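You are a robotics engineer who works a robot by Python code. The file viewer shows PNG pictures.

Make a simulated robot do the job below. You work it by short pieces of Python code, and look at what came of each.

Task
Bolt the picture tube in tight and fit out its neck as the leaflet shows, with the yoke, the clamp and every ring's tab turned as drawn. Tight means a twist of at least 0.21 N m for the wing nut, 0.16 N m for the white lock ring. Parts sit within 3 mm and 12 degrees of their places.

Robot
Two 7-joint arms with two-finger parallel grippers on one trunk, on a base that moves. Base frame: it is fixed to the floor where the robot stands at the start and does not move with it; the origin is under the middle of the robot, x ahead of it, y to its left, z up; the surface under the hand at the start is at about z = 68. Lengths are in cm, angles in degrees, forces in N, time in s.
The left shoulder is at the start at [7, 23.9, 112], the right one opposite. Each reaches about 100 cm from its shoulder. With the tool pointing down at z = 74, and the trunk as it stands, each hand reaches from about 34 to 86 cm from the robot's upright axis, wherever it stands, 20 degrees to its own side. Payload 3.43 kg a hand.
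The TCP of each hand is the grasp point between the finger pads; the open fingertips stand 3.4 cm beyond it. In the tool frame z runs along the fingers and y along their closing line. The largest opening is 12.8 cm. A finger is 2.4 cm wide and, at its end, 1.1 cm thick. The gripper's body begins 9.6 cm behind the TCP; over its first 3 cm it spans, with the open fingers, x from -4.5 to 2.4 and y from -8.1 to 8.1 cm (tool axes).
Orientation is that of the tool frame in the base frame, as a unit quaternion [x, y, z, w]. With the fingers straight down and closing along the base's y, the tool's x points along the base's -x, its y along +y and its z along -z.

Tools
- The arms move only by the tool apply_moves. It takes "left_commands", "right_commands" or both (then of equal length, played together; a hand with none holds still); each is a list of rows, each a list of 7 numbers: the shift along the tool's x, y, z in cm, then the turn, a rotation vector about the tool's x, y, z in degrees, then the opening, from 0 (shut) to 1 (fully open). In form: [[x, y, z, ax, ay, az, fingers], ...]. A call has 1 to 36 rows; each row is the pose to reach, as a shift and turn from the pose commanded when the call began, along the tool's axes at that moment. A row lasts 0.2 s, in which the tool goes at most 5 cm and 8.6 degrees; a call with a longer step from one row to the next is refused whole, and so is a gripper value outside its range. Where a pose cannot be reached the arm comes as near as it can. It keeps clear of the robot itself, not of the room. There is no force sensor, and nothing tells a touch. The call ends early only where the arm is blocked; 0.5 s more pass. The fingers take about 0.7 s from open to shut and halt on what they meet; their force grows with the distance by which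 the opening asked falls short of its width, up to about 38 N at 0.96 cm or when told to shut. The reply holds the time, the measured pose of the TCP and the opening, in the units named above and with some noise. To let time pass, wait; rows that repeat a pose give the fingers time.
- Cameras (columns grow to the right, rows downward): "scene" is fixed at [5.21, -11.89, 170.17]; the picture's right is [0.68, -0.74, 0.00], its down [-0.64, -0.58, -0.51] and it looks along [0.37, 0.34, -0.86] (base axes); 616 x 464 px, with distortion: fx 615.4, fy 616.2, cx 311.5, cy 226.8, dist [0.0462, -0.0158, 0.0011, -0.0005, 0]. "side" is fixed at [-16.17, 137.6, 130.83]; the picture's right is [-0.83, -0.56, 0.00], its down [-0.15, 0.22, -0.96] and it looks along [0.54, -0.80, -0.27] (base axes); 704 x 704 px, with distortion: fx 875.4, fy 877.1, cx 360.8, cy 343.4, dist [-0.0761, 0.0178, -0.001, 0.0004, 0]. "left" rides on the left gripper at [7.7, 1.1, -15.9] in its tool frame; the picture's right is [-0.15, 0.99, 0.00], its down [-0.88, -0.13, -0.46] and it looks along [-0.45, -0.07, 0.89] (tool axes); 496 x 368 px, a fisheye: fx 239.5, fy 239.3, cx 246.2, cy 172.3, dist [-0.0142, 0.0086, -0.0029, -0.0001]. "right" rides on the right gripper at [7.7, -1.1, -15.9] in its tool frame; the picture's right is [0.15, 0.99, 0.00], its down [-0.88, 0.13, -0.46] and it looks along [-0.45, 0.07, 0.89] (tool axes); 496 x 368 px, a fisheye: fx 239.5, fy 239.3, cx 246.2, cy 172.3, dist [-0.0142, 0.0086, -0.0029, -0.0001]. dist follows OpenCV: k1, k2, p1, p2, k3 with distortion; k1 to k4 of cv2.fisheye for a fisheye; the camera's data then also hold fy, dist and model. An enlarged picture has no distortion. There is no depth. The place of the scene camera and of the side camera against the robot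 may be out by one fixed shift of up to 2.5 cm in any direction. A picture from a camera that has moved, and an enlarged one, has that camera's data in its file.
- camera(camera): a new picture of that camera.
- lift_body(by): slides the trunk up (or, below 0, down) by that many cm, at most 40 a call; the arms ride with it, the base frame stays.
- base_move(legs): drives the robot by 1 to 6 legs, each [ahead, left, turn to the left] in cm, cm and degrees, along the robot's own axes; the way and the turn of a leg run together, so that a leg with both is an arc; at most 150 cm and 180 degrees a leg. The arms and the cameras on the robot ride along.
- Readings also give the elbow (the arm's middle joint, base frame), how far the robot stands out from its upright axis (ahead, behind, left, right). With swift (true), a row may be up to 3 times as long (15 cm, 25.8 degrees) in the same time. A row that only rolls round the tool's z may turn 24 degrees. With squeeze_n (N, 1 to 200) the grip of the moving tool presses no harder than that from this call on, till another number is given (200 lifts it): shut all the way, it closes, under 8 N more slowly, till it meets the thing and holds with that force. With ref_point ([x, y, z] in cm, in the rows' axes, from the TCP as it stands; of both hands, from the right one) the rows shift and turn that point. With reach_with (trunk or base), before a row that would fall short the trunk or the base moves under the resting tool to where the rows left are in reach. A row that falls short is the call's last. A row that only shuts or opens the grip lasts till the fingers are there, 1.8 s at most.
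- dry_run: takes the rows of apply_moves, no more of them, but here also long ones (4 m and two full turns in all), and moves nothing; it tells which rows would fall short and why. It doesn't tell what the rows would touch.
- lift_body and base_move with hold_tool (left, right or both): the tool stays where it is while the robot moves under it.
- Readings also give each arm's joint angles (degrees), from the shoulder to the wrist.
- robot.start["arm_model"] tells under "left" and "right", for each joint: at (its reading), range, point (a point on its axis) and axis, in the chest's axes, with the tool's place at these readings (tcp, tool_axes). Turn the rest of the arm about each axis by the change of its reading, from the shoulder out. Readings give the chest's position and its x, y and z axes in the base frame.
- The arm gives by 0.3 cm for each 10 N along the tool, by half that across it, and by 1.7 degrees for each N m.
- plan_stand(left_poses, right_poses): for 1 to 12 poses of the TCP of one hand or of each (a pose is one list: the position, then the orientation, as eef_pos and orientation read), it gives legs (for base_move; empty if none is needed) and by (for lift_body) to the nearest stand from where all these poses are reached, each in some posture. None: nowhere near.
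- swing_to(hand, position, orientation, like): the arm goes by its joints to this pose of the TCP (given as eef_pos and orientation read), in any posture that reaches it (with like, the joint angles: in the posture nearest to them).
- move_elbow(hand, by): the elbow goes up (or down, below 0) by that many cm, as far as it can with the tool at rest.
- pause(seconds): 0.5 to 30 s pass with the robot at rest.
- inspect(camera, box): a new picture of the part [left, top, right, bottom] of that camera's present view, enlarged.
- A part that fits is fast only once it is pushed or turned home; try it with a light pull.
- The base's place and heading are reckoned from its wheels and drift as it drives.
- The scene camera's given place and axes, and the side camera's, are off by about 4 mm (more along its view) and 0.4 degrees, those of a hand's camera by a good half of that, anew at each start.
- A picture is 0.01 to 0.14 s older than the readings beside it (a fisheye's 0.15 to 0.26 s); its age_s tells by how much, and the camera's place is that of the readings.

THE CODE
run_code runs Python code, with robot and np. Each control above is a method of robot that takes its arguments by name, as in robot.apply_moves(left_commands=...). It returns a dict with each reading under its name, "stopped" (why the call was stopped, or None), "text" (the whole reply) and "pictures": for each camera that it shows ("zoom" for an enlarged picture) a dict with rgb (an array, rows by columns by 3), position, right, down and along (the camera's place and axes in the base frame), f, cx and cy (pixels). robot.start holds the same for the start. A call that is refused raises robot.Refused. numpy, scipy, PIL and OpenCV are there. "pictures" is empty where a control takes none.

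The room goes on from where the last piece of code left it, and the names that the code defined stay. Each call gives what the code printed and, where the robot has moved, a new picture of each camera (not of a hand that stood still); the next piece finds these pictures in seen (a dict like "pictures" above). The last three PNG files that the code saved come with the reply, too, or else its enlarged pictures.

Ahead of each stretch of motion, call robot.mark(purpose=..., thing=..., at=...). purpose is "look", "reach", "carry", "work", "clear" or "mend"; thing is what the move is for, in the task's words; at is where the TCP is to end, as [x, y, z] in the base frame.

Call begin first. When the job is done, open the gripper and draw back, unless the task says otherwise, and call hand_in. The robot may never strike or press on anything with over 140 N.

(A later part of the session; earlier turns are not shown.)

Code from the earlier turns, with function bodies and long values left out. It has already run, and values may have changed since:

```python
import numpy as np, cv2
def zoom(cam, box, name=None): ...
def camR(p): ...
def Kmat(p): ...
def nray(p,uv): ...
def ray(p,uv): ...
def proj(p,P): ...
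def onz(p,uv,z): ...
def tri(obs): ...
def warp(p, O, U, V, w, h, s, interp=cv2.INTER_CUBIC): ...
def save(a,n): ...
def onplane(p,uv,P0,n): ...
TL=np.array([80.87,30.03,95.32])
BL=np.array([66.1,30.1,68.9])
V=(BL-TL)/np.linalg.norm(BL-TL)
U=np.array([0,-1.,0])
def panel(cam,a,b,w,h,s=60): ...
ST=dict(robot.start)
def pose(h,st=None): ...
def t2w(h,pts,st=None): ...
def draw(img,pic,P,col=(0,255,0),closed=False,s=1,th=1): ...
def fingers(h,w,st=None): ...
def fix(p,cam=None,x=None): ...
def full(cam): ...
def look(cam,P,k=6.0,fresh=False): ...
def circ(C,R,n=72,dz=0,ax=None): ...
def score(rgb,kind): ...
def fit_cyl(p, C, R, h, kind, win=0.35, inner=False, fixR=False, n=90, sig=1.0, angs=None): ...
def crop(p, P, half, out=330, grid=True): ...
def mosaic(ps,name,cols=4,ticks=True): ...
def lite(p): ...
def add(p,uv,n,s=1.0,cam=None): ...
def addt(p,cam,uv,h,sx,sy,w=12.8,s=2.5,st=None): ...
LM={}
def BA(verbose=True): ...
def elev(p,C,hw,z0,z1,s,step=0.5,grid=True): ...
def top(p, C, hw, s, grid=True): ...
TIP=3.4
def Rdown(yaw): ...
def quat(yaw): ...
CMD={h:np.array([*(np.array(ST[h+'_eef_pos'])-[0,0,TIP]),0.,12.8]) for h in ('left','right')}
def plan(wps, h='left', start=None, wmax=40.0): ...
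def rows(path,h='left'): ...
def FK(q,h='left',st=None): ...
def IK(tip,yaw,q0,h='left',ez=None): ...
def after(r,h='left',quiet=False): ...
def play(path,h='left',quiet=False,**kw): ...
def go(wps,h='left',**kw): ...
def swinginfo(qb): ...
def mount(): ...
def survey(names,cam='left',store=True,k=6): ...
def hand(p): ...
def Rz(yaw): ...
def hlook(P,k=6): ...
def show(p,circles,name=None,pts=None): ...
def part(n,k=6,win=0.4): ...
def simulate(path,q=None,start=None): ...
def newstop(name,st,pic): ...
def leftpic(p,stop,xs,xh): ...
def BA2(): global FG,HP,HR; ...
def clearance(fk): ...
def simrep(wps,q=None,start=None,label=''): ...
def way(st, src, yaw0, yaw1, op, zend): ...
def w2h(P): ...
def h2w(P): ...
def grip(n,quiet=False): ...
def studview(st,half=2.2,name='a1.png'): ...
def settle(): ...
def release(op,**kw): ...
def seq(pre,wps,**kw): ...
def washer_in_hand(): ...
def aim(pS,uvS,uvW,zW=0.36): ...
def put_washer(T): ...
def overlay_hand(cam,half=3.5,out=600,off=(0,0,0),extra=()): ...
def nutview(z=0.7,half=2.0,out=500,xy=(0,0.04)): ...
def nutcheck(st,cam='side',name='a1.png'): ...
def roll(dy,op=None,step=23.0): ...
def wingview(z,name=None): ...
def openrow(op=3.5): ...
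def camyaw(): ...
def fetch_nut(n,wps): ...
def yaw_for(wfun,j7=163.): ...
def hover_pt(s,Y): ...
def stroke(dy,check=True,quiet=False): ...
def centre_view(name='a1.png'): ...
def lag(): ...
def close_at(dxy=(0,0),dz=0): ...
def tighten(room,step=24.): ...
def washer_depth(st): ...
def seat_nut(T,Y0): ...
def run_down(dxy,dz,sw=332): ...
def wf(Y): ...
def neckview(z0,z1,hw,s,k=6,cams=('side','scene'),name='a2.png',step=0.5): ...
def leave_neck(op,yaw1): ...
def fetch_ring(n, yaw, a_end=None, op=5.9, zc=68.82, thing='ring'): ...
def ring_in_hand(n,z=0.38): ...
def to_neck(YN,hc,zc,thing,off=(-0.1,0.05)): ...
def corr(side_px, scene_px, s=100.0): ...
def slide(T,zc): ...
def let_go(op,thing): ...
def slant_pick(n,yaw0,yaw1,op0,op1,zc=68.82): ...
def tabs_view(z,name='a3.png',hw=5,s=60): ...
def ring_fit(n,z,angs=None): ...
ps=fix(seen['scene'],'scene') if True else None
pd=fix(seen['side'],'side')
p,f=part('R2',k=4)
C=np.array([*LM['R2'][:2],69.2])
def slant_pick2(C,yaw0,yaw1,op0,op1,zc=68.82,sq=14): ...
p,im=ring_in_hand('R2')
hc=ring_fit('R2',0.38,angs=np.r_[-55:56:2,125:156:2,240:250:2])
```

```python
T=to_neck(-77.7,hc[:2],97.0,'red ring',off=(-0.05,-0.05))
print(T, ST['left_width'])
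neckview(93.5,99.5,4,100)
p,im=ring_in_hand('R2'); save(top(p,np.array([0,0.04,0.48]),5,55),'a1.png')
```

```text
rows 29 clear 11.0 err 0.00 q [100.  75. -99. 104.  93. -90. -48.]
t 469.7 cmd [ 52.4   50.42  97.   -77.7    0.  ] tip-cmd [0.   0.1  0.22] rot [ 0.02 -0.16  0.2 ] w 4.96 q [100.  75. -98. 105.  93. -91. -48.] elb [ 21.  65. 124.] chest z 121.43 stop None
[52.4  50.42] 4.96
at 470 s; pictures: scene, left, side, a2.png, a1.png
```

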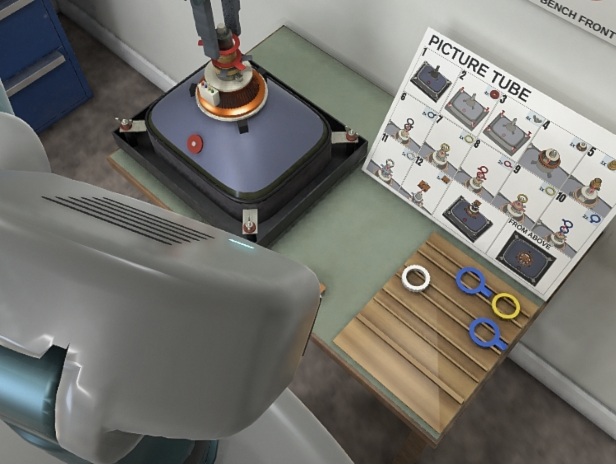

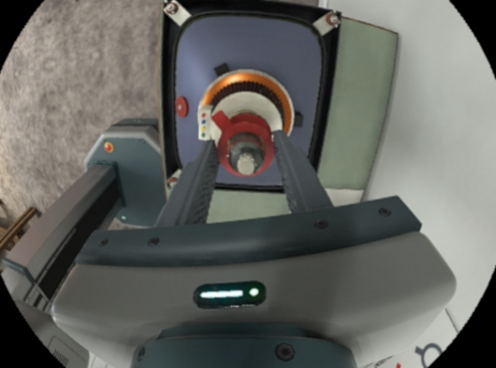

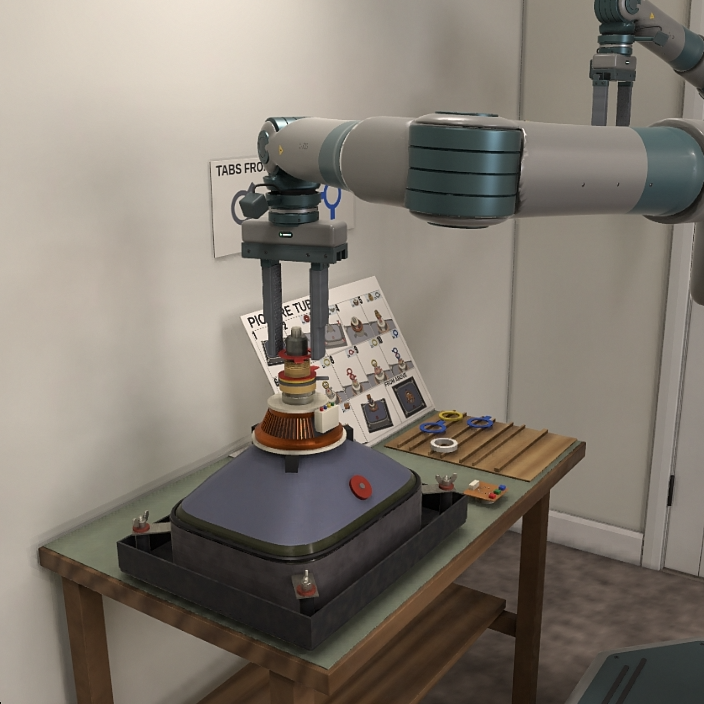

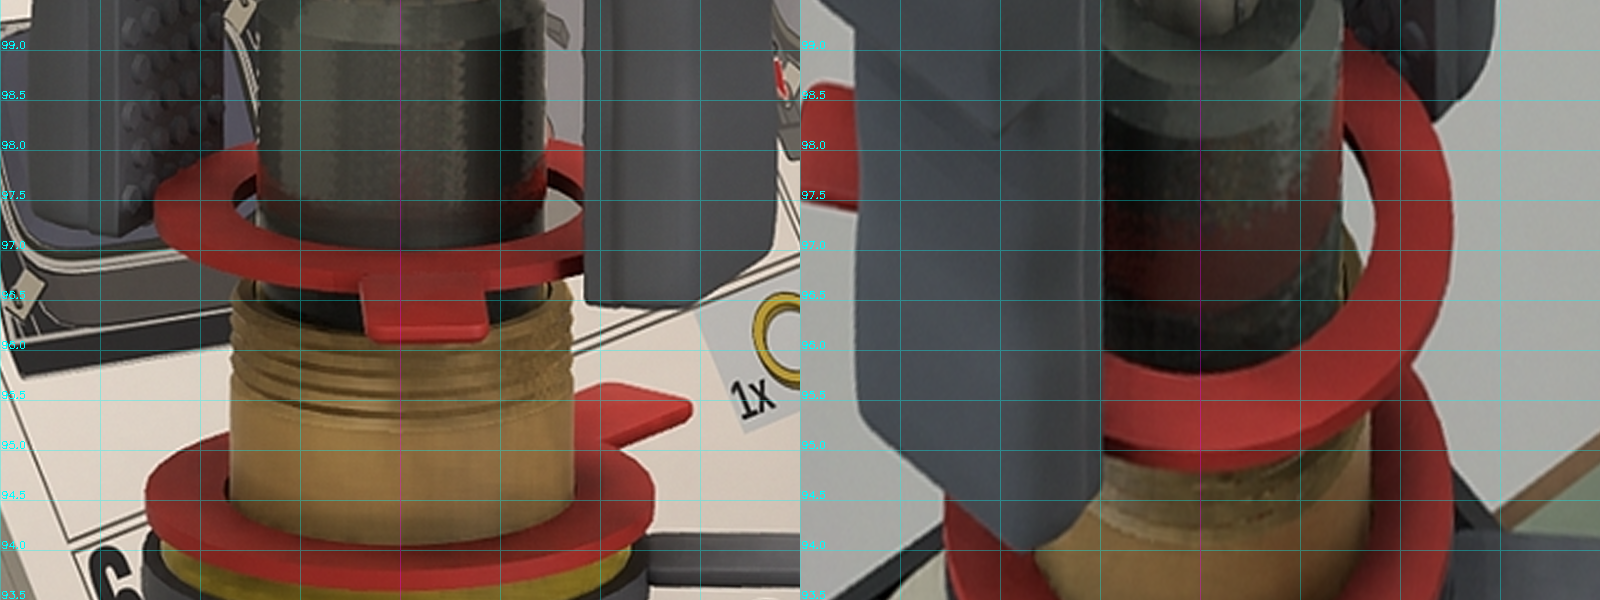

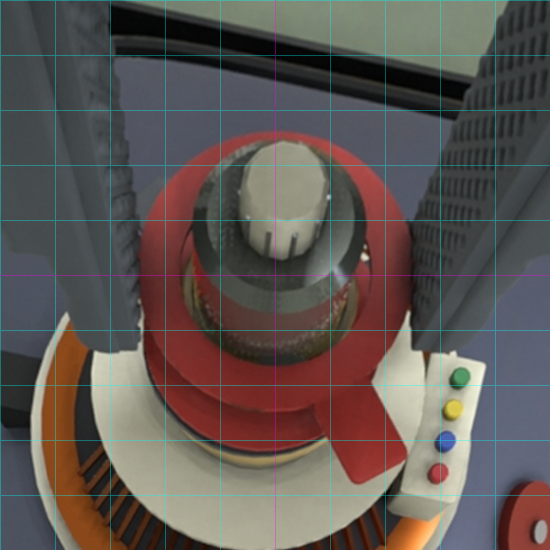

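```python
d=corr(7,1); print(d); T=T+d
robot.mark(purpose='carry',thing='red ring',at=[T[0],T[1],94.68+TIP])
slide(T,94.68); settle()
neckview(92.5,98.5,4,100)
```

```text
[0.04 0.07]
t 472.5 cmd [ 52.44  50.49  94.68 -77.7    0.  ] tip-cmd [ 0.05 -0.06  0.09] rot [ 0.25 -0.05  0.04] w 4.94 q [ 98.  75. -99. 105.  92. -88. -48.] elb [ 21.  64. 123.] chest z 121.43 stop None
at 473 s; pictures: scene, left, side, a2.png
```

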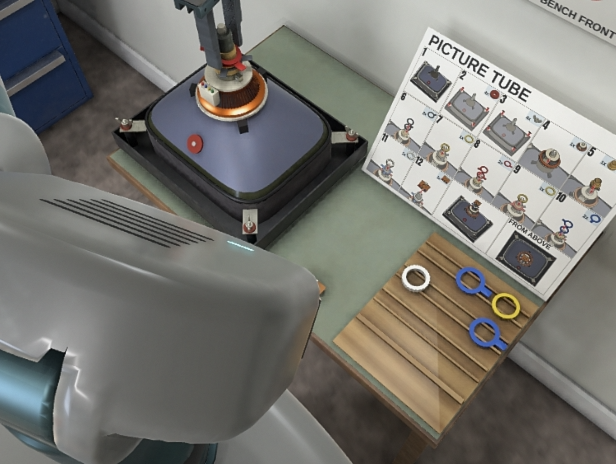

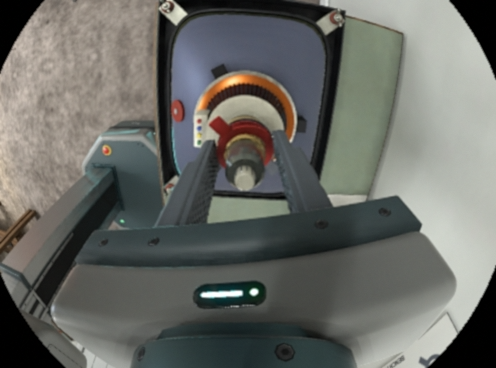

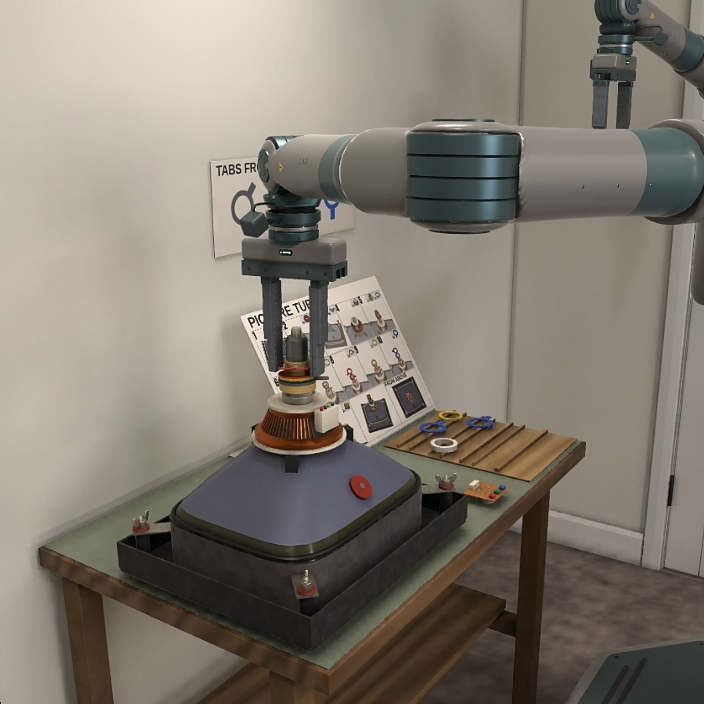

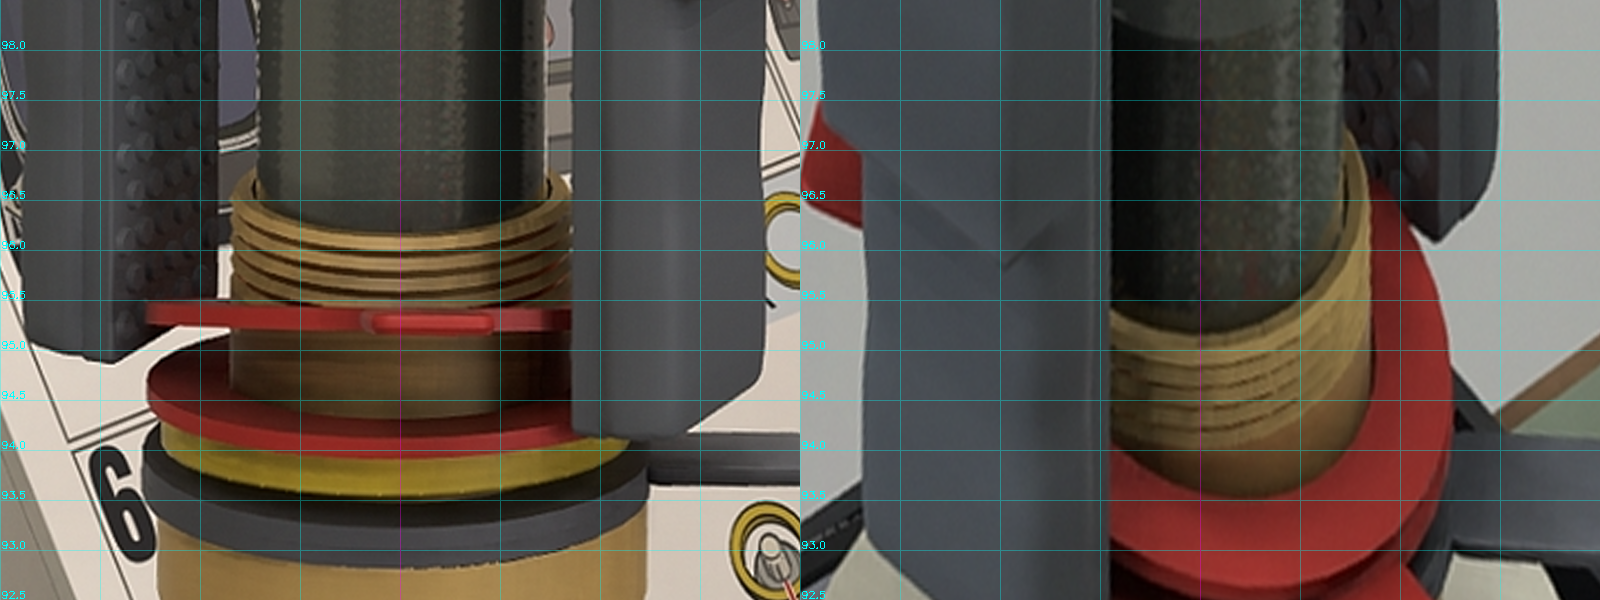

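```python
let_go(5.9,'red ring'); settle()
neckview(92.5,98.5,4,100); tabs_view(94.7)
```

```text
at 474 s; pictures: scene, left, side, a2.png, a3.png
```

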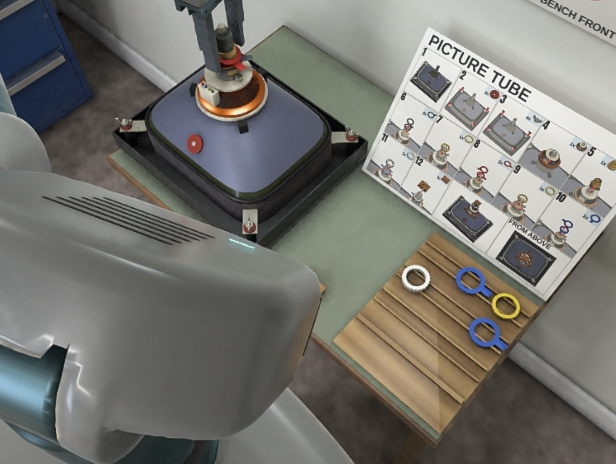

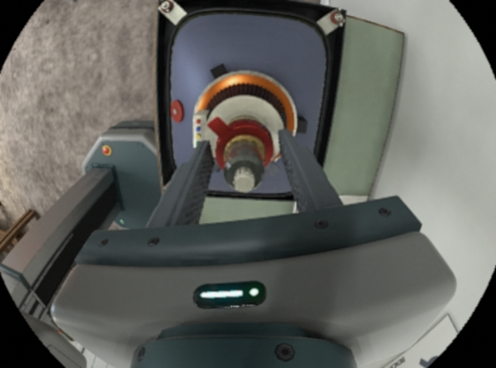

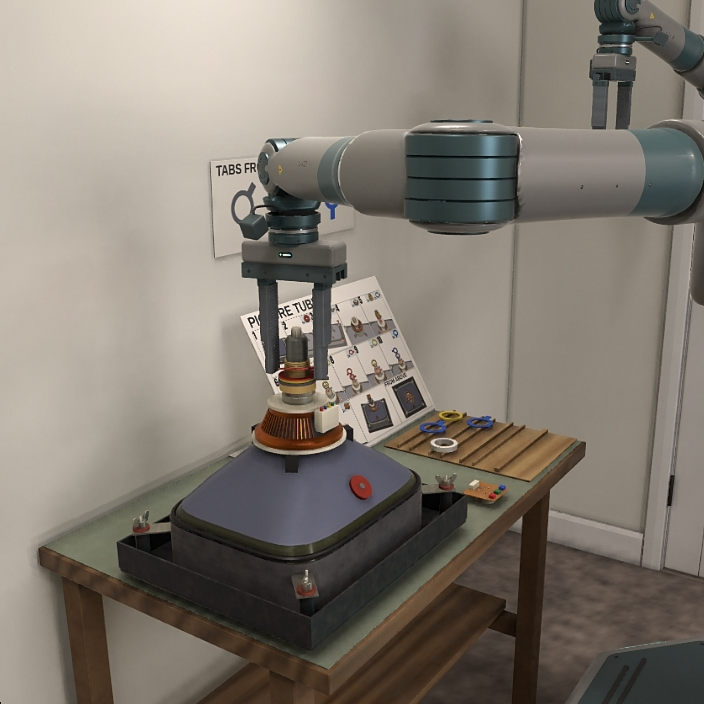

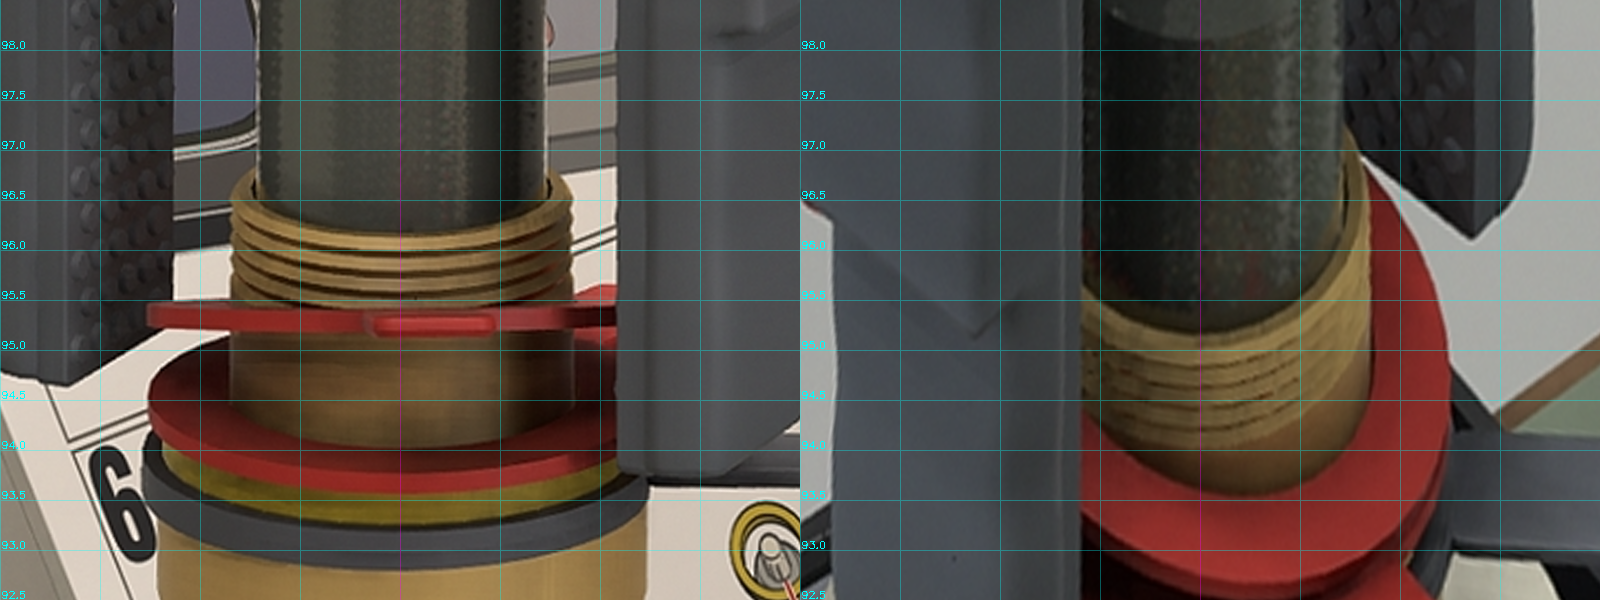

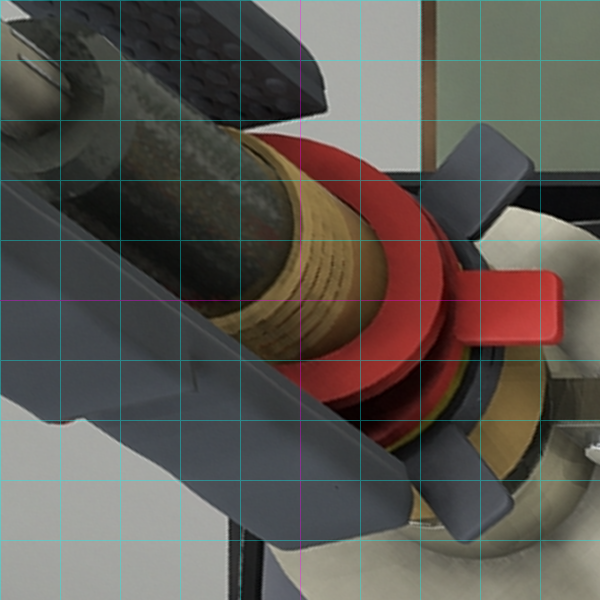

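```python
c=CMD['left'].copy()
robot.mark(purpose='mend',thing='red ring',at=[c[0],c[1],95.0+TIP])
seq([],[(c[0],c[1],97.2,c[3],5.9,8,0.4),(c[0],c[1],97.8,-95,5.3,8,0.2),(c[0],c[1],97.5,-137,4.3,8,0.2),(c[0],c[1],96.8,-138,4.3,4),(c[0],c[1],95.05,-138,4.3,1.5)])
settle()
neckview(92.5,98.5,4,100); tabs_view(94.7)
```

```text
rows 18 clear 9.1 err 0.00 q [  97.   74.  -98.  104.   92.  -88. -108.]
t 478.2 cmd [  52.44   50.49   95.05 -138.      4.3 ] tip-cmd [ 0.1  -0.07 -0.02] rot [ 0.08 -0.21  0.09] w 4.27 q [ 100.   75. -101.  105.   92.  -88. -108.] elb [ 21.  65. 123.] chest z 121.0 stop None
at 479 s; pictures: scene, left, side, a2.png, a3.png
```

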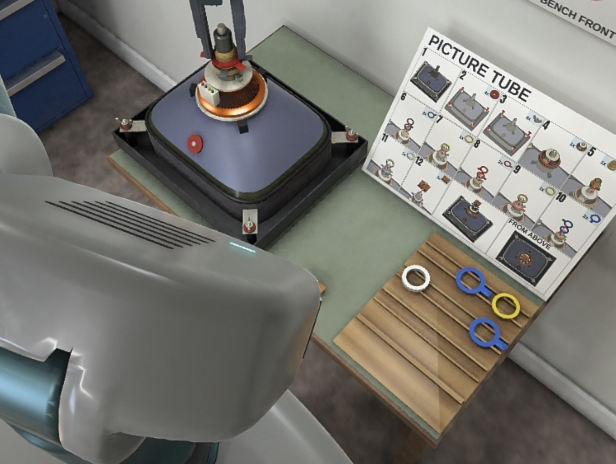

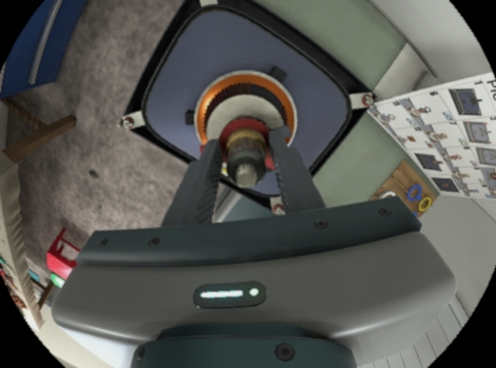

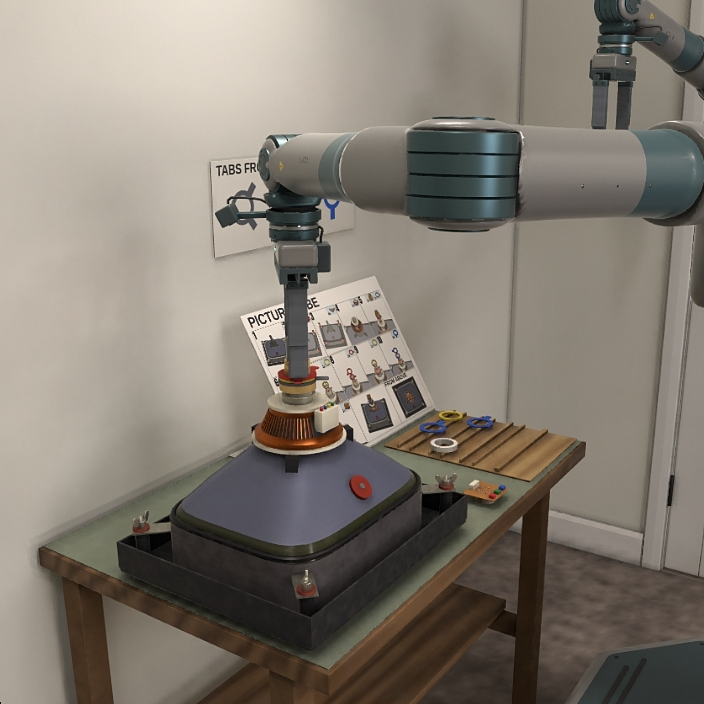

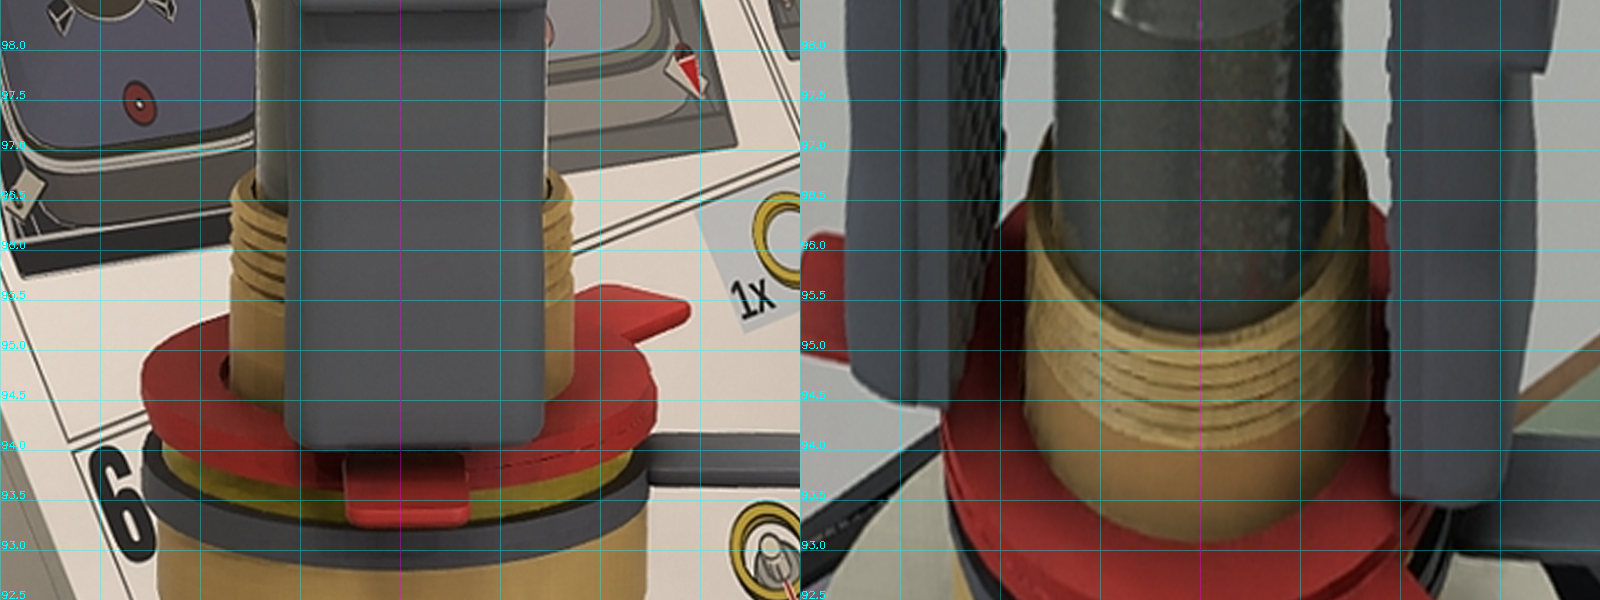

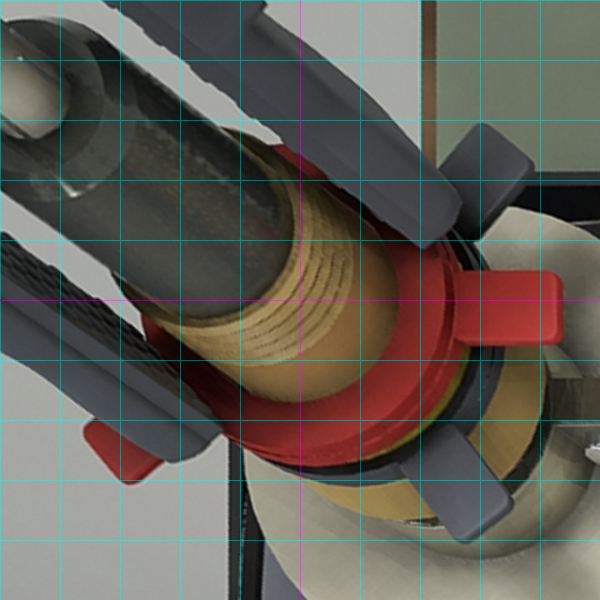

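```python
fetch_ring('Y2',-50,a_end=-67,op=6.3,zc=68.92,thing='yellow spacer')
p,f=part('Y2',k=4); print(h2w(f['C']),f['inl'],LM['Y2'])
C=np.array([*LM['Y2'][:2],69.3]); save(top(look('left',C,2.0),C,7,50),'a1.png'); neckview(92.5,98.5,4,100)
r=robot.camera(camera='side'); print([k for k in r], r['text'][:600])
```

```text
rows 23 clear 10.0 err 0.00 q [  76.    1. -107.   73.   81.  -70.   25.]
t 484.3 cmd [ 59.7   -7.52  70.6  -50.     6.3 ] tip-cmd [ 0.11 -0.07 -0.08] rot [ 0.25  0.26 -0.31] w 6.28 q [  75.    2. -106.   73.   80.  -71.   25.] elb [ 48.  22. 109.] chest z 121.06 stop None
Y2 in hand [-0.02  0.06 -1.29] -> cmd xy [59.74 -7.46 69.29] d [0.03 0.06 0.  ] R 2.381 med 0.25 inl 79
[59.74 -7.46 69.29] 79 [59.7  -7.52 69.29]
['stopped', 'text', 'taken', 'pictures'] taken
at 485 s; pictures: scene, left, side, a1.png, a2.png
```

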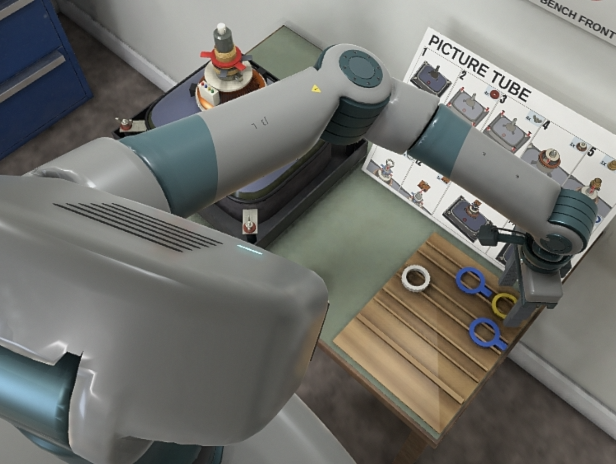

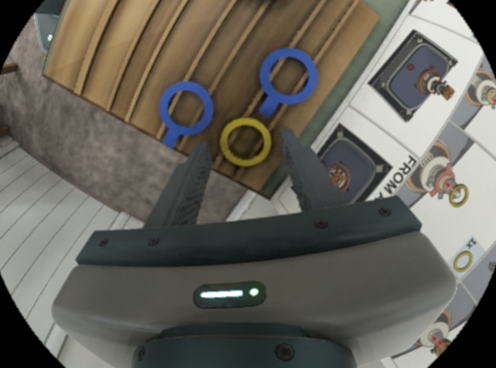

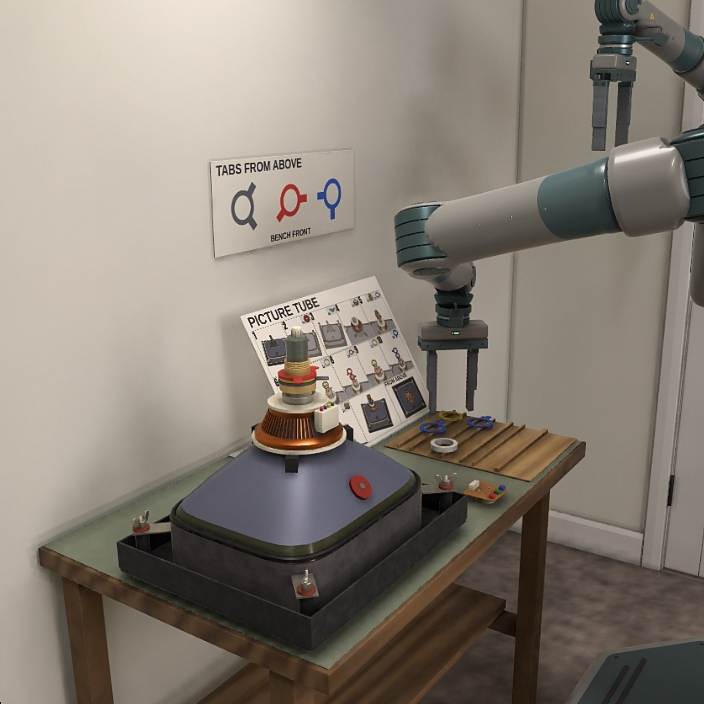

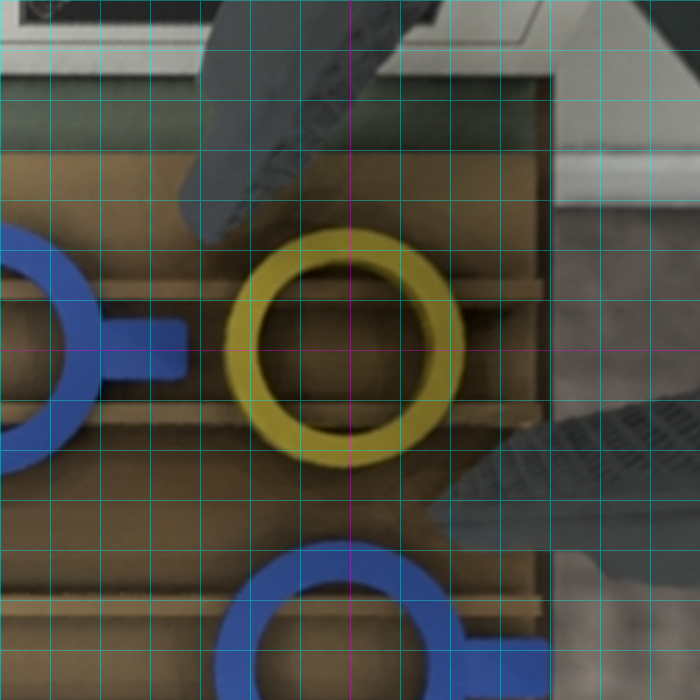

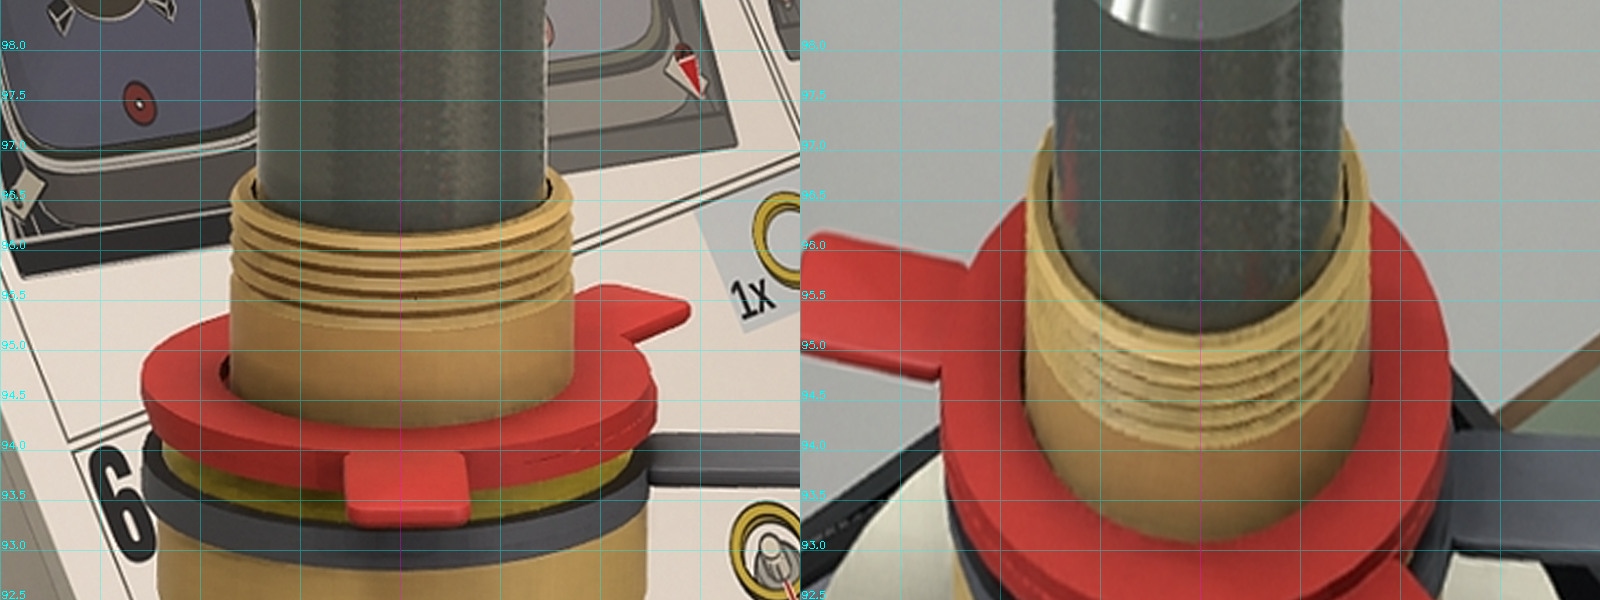

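```python
slant_pick2((59.73,-7.50),-50,-67,6.3,5.15,zc=68.92,sq=16); settle()
p,im=ring_in_hand('Y2'); save(im,'a1.png'); hc=ring_fit('Y2',0.38,angs=np.r_[-55:56:2,125:236:2])
```

```text
t 486.7 cmd [ 59.73  -7.5   68.92 -61.33   5.15] tip-cmd [ 0.19  0.02 -0.12] rot [-0.2   0.12 -0.1 ] w 5.34 q [  74.    1. -107.   72.   80.  -69.   13.] elb [ 48.  22. 109.] chest z 121.19 stop None
t 487.6 cmd [ 59.73  -7.5   68.92 -67.     0.  ] tip-cmd [ 0.06 -0.21 -0.17] rot [0.03 0.25 0.26] w 4.56 q [  74.    1. -107.   71.   80.  -69.    8.] elb [ 48.  22. 109.] chest z 121.19 stop None
Y2 in hand [-0.04  0.    0.38] inl 92
at 488 s; pictures: scene, left, side, a1.png
```

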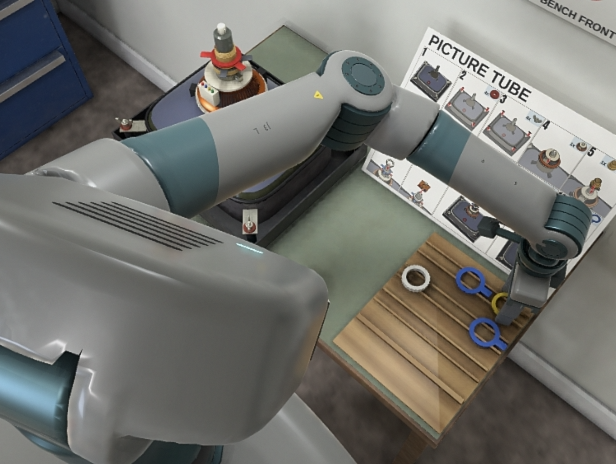

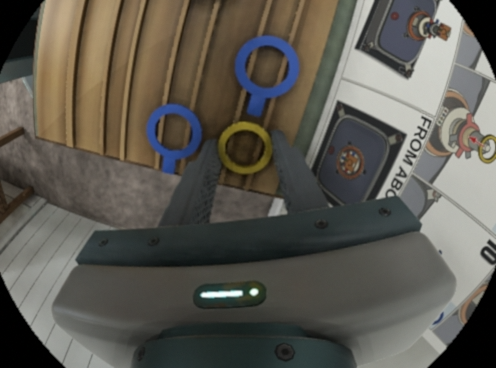

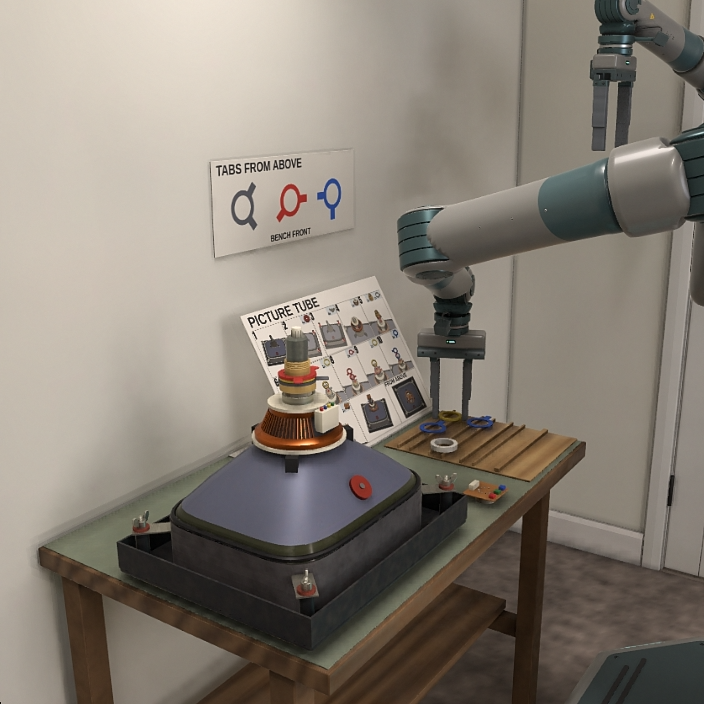

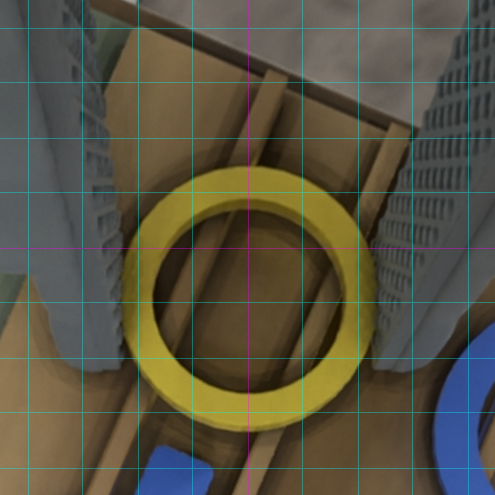

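```python
T=to_neck(-75,hc[:2],96.75,'yellow spacer',off=(-0.05,-0.03))
print(T, ST['left_width'])
neckview(93.5,99.5,4,100)
p,im=ring_in_hand('Y2'); save(top(p,np.array([0,0.04,0.7]),5,55),'a1.png')
```

```text
rows 27 clear 10.8 err 0.00 q [ 102.   74. -101.  104.   93.  -90.  -46.]
t 494.7 cmd [ 52.46  50.35  96.75 -75.     0.  ] tip-cmd [-0.03 -0.23  0.07] rot [-0.18  0.14 -0.05] w 4.56 q [ 101.   74. -100.  105.   93.  -90.  -45.] elb [ 21.  65. 124.] chest z 121.53 stop None
[52.46 50.35] 4.56
at 495 s; pictures: scene, left, side, a2.png, a1.png
```

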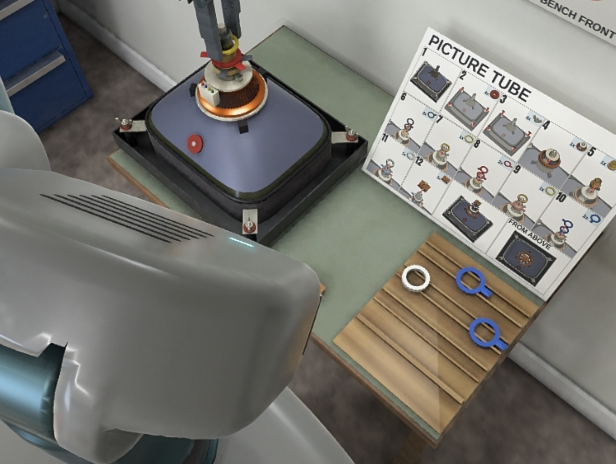

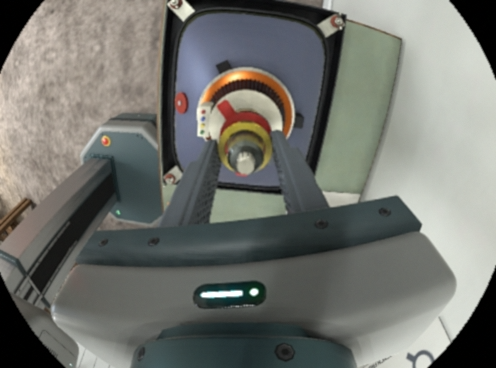

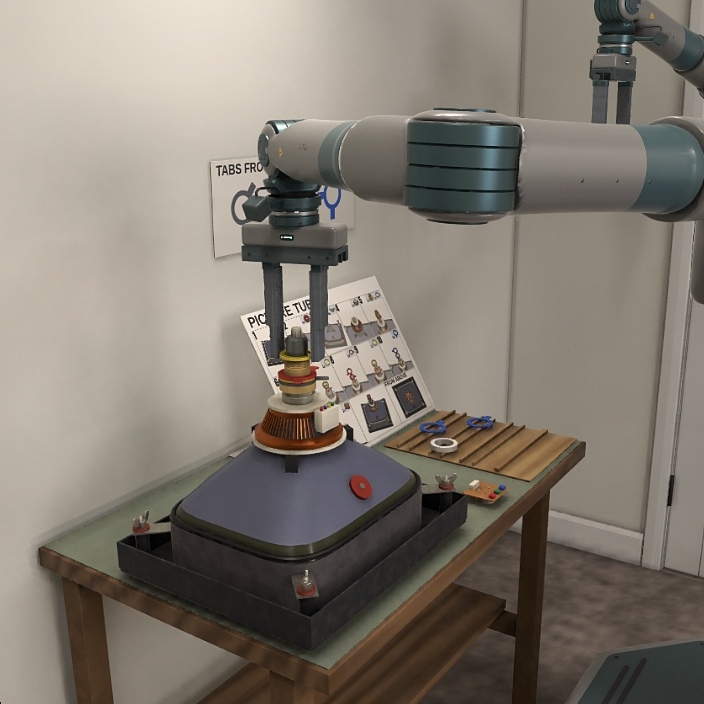

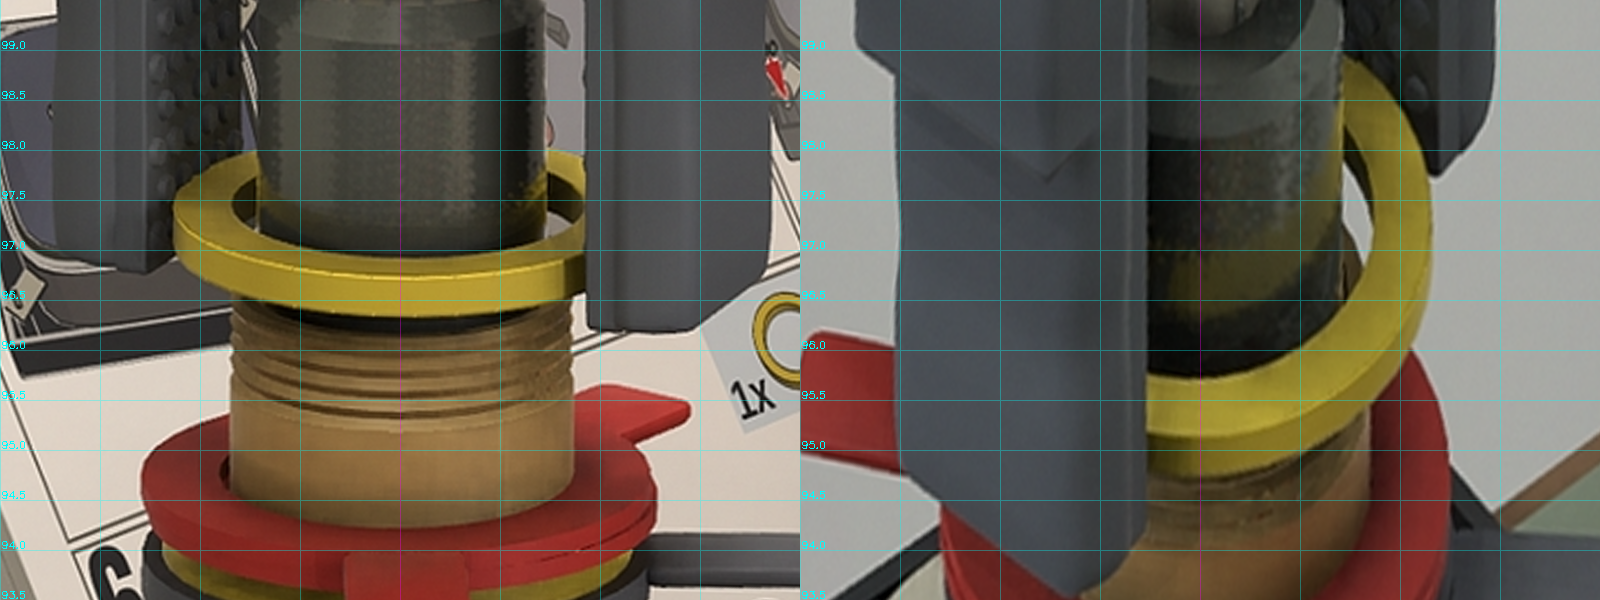

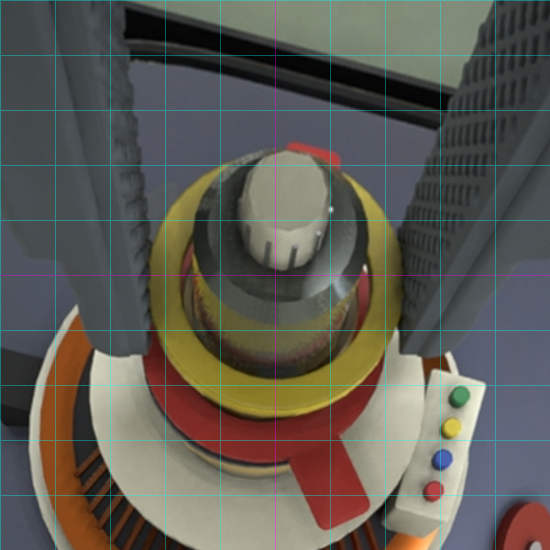

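```python
d=corr(7.5,-1.5+2); print(d); T=T+d
robot.mark(purpose='carry',thing='yellow spacer',at=[T[0],T[1],94.92+TIP])
c=CMD['left'].copy(); go([(T[0],T[1],c[2]-0.1,c[3],0,1.0),(T[0],T[1],c[2]-0.33,c[3],0,1.5)])
neckview(93.5,99.5,4,100)
```

```text
[0.04 0.07]
t 495.9 cmd [ 52.5   50.42  96.42 -75.     0.  ] tip-cmd [ 0.06  0.   -0.06] rot [-0.2   0.3  -0.05] w 4.56 q [ 101.   74. -100.  105.   93.  -89.  -45.] elb [ 21.  65. 124.] chest z 121.53 stop None
at 496 s; pictures: scene, left, side, a2.png
```

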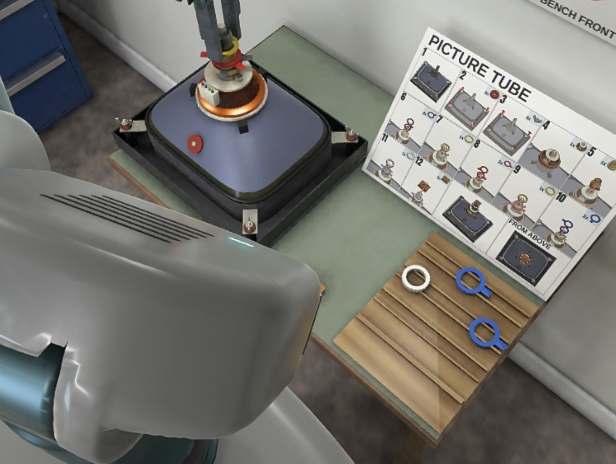

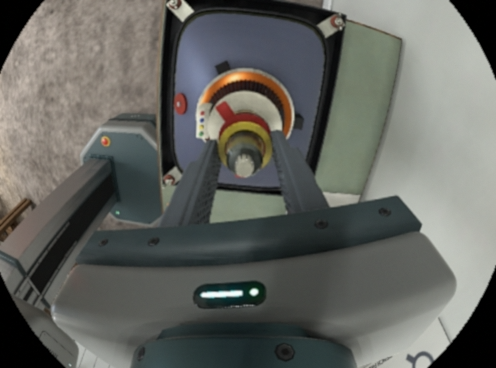

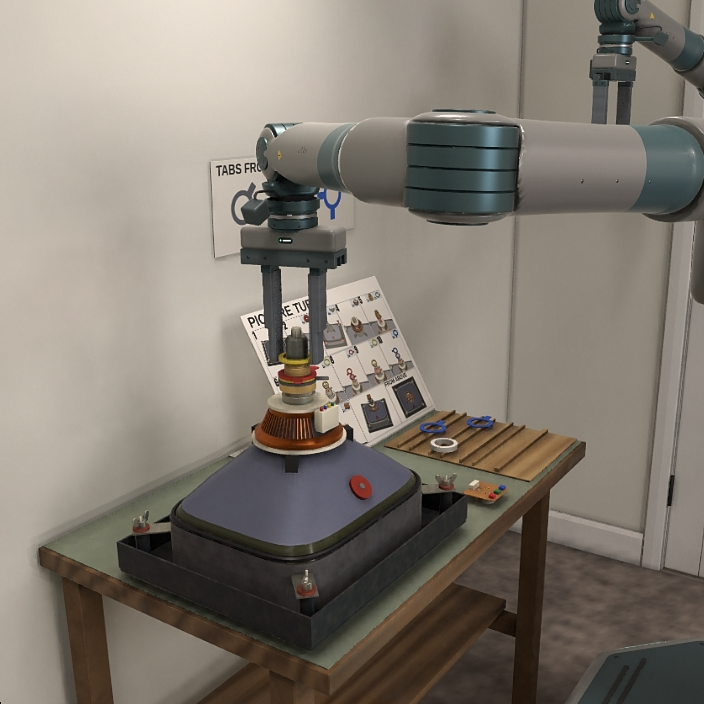

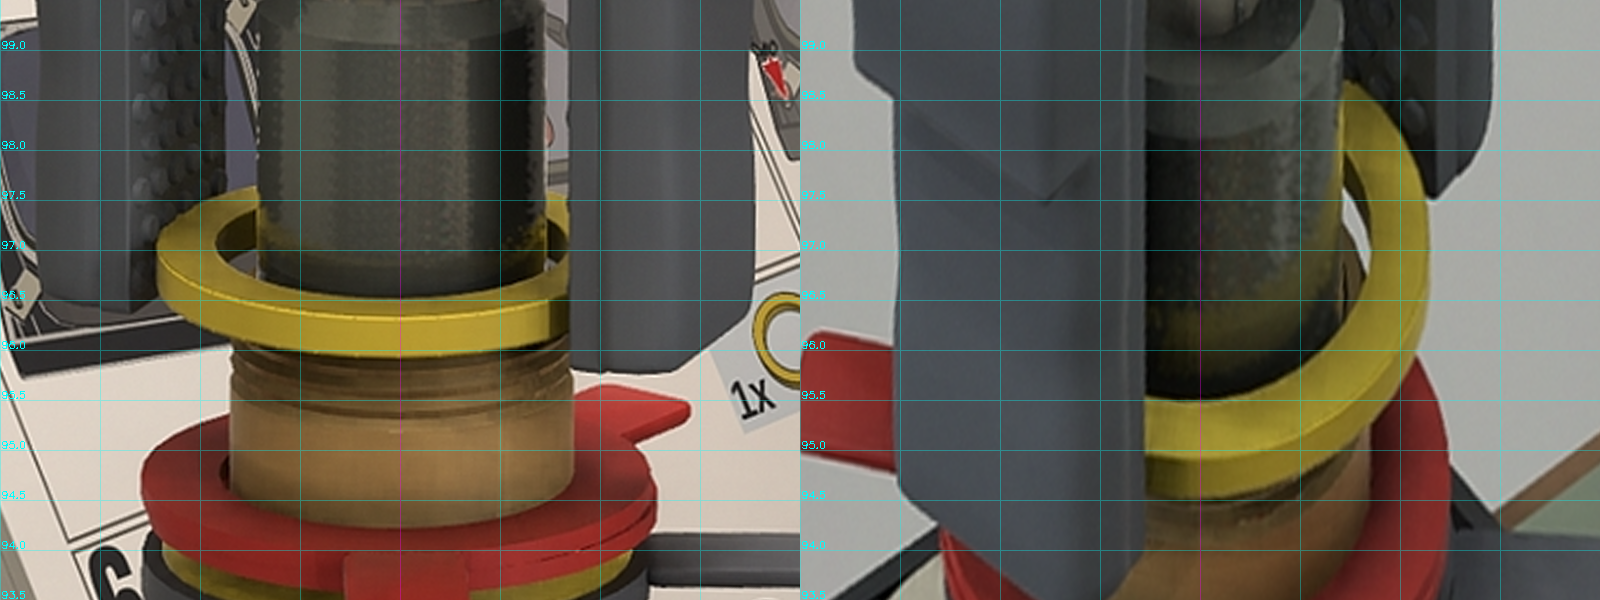

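```python
d=corr(-8.5,-3.5); print(d); T=T+d
c=CMD['left'].copy()
go([(T[0],T[1],c[2]-0.02,c[3],0,0.4),(T[0],T[1],c[2]-0.7,c[3],0,1.5),(T[0],T[1],94.95,c[3],0,3)]); settle()
neckview(92.5,98.5,4,100)
```

```text
[-0.03 -0.1 ]
t 497.6 cmd [ 52.47  50.32  94.95 -75.     0.  ] tip-cmd [ 0.08 -0.25  0.29] rot [-0.2   0.3  -0.05] w 4.56 q [ 100.   74. -100.  105.   92.  -88.  -45.] elb [ 22.  64. 124.] chest z 121.56 stop None
at 498 s; pictures: scene, left, side, a2.png
```

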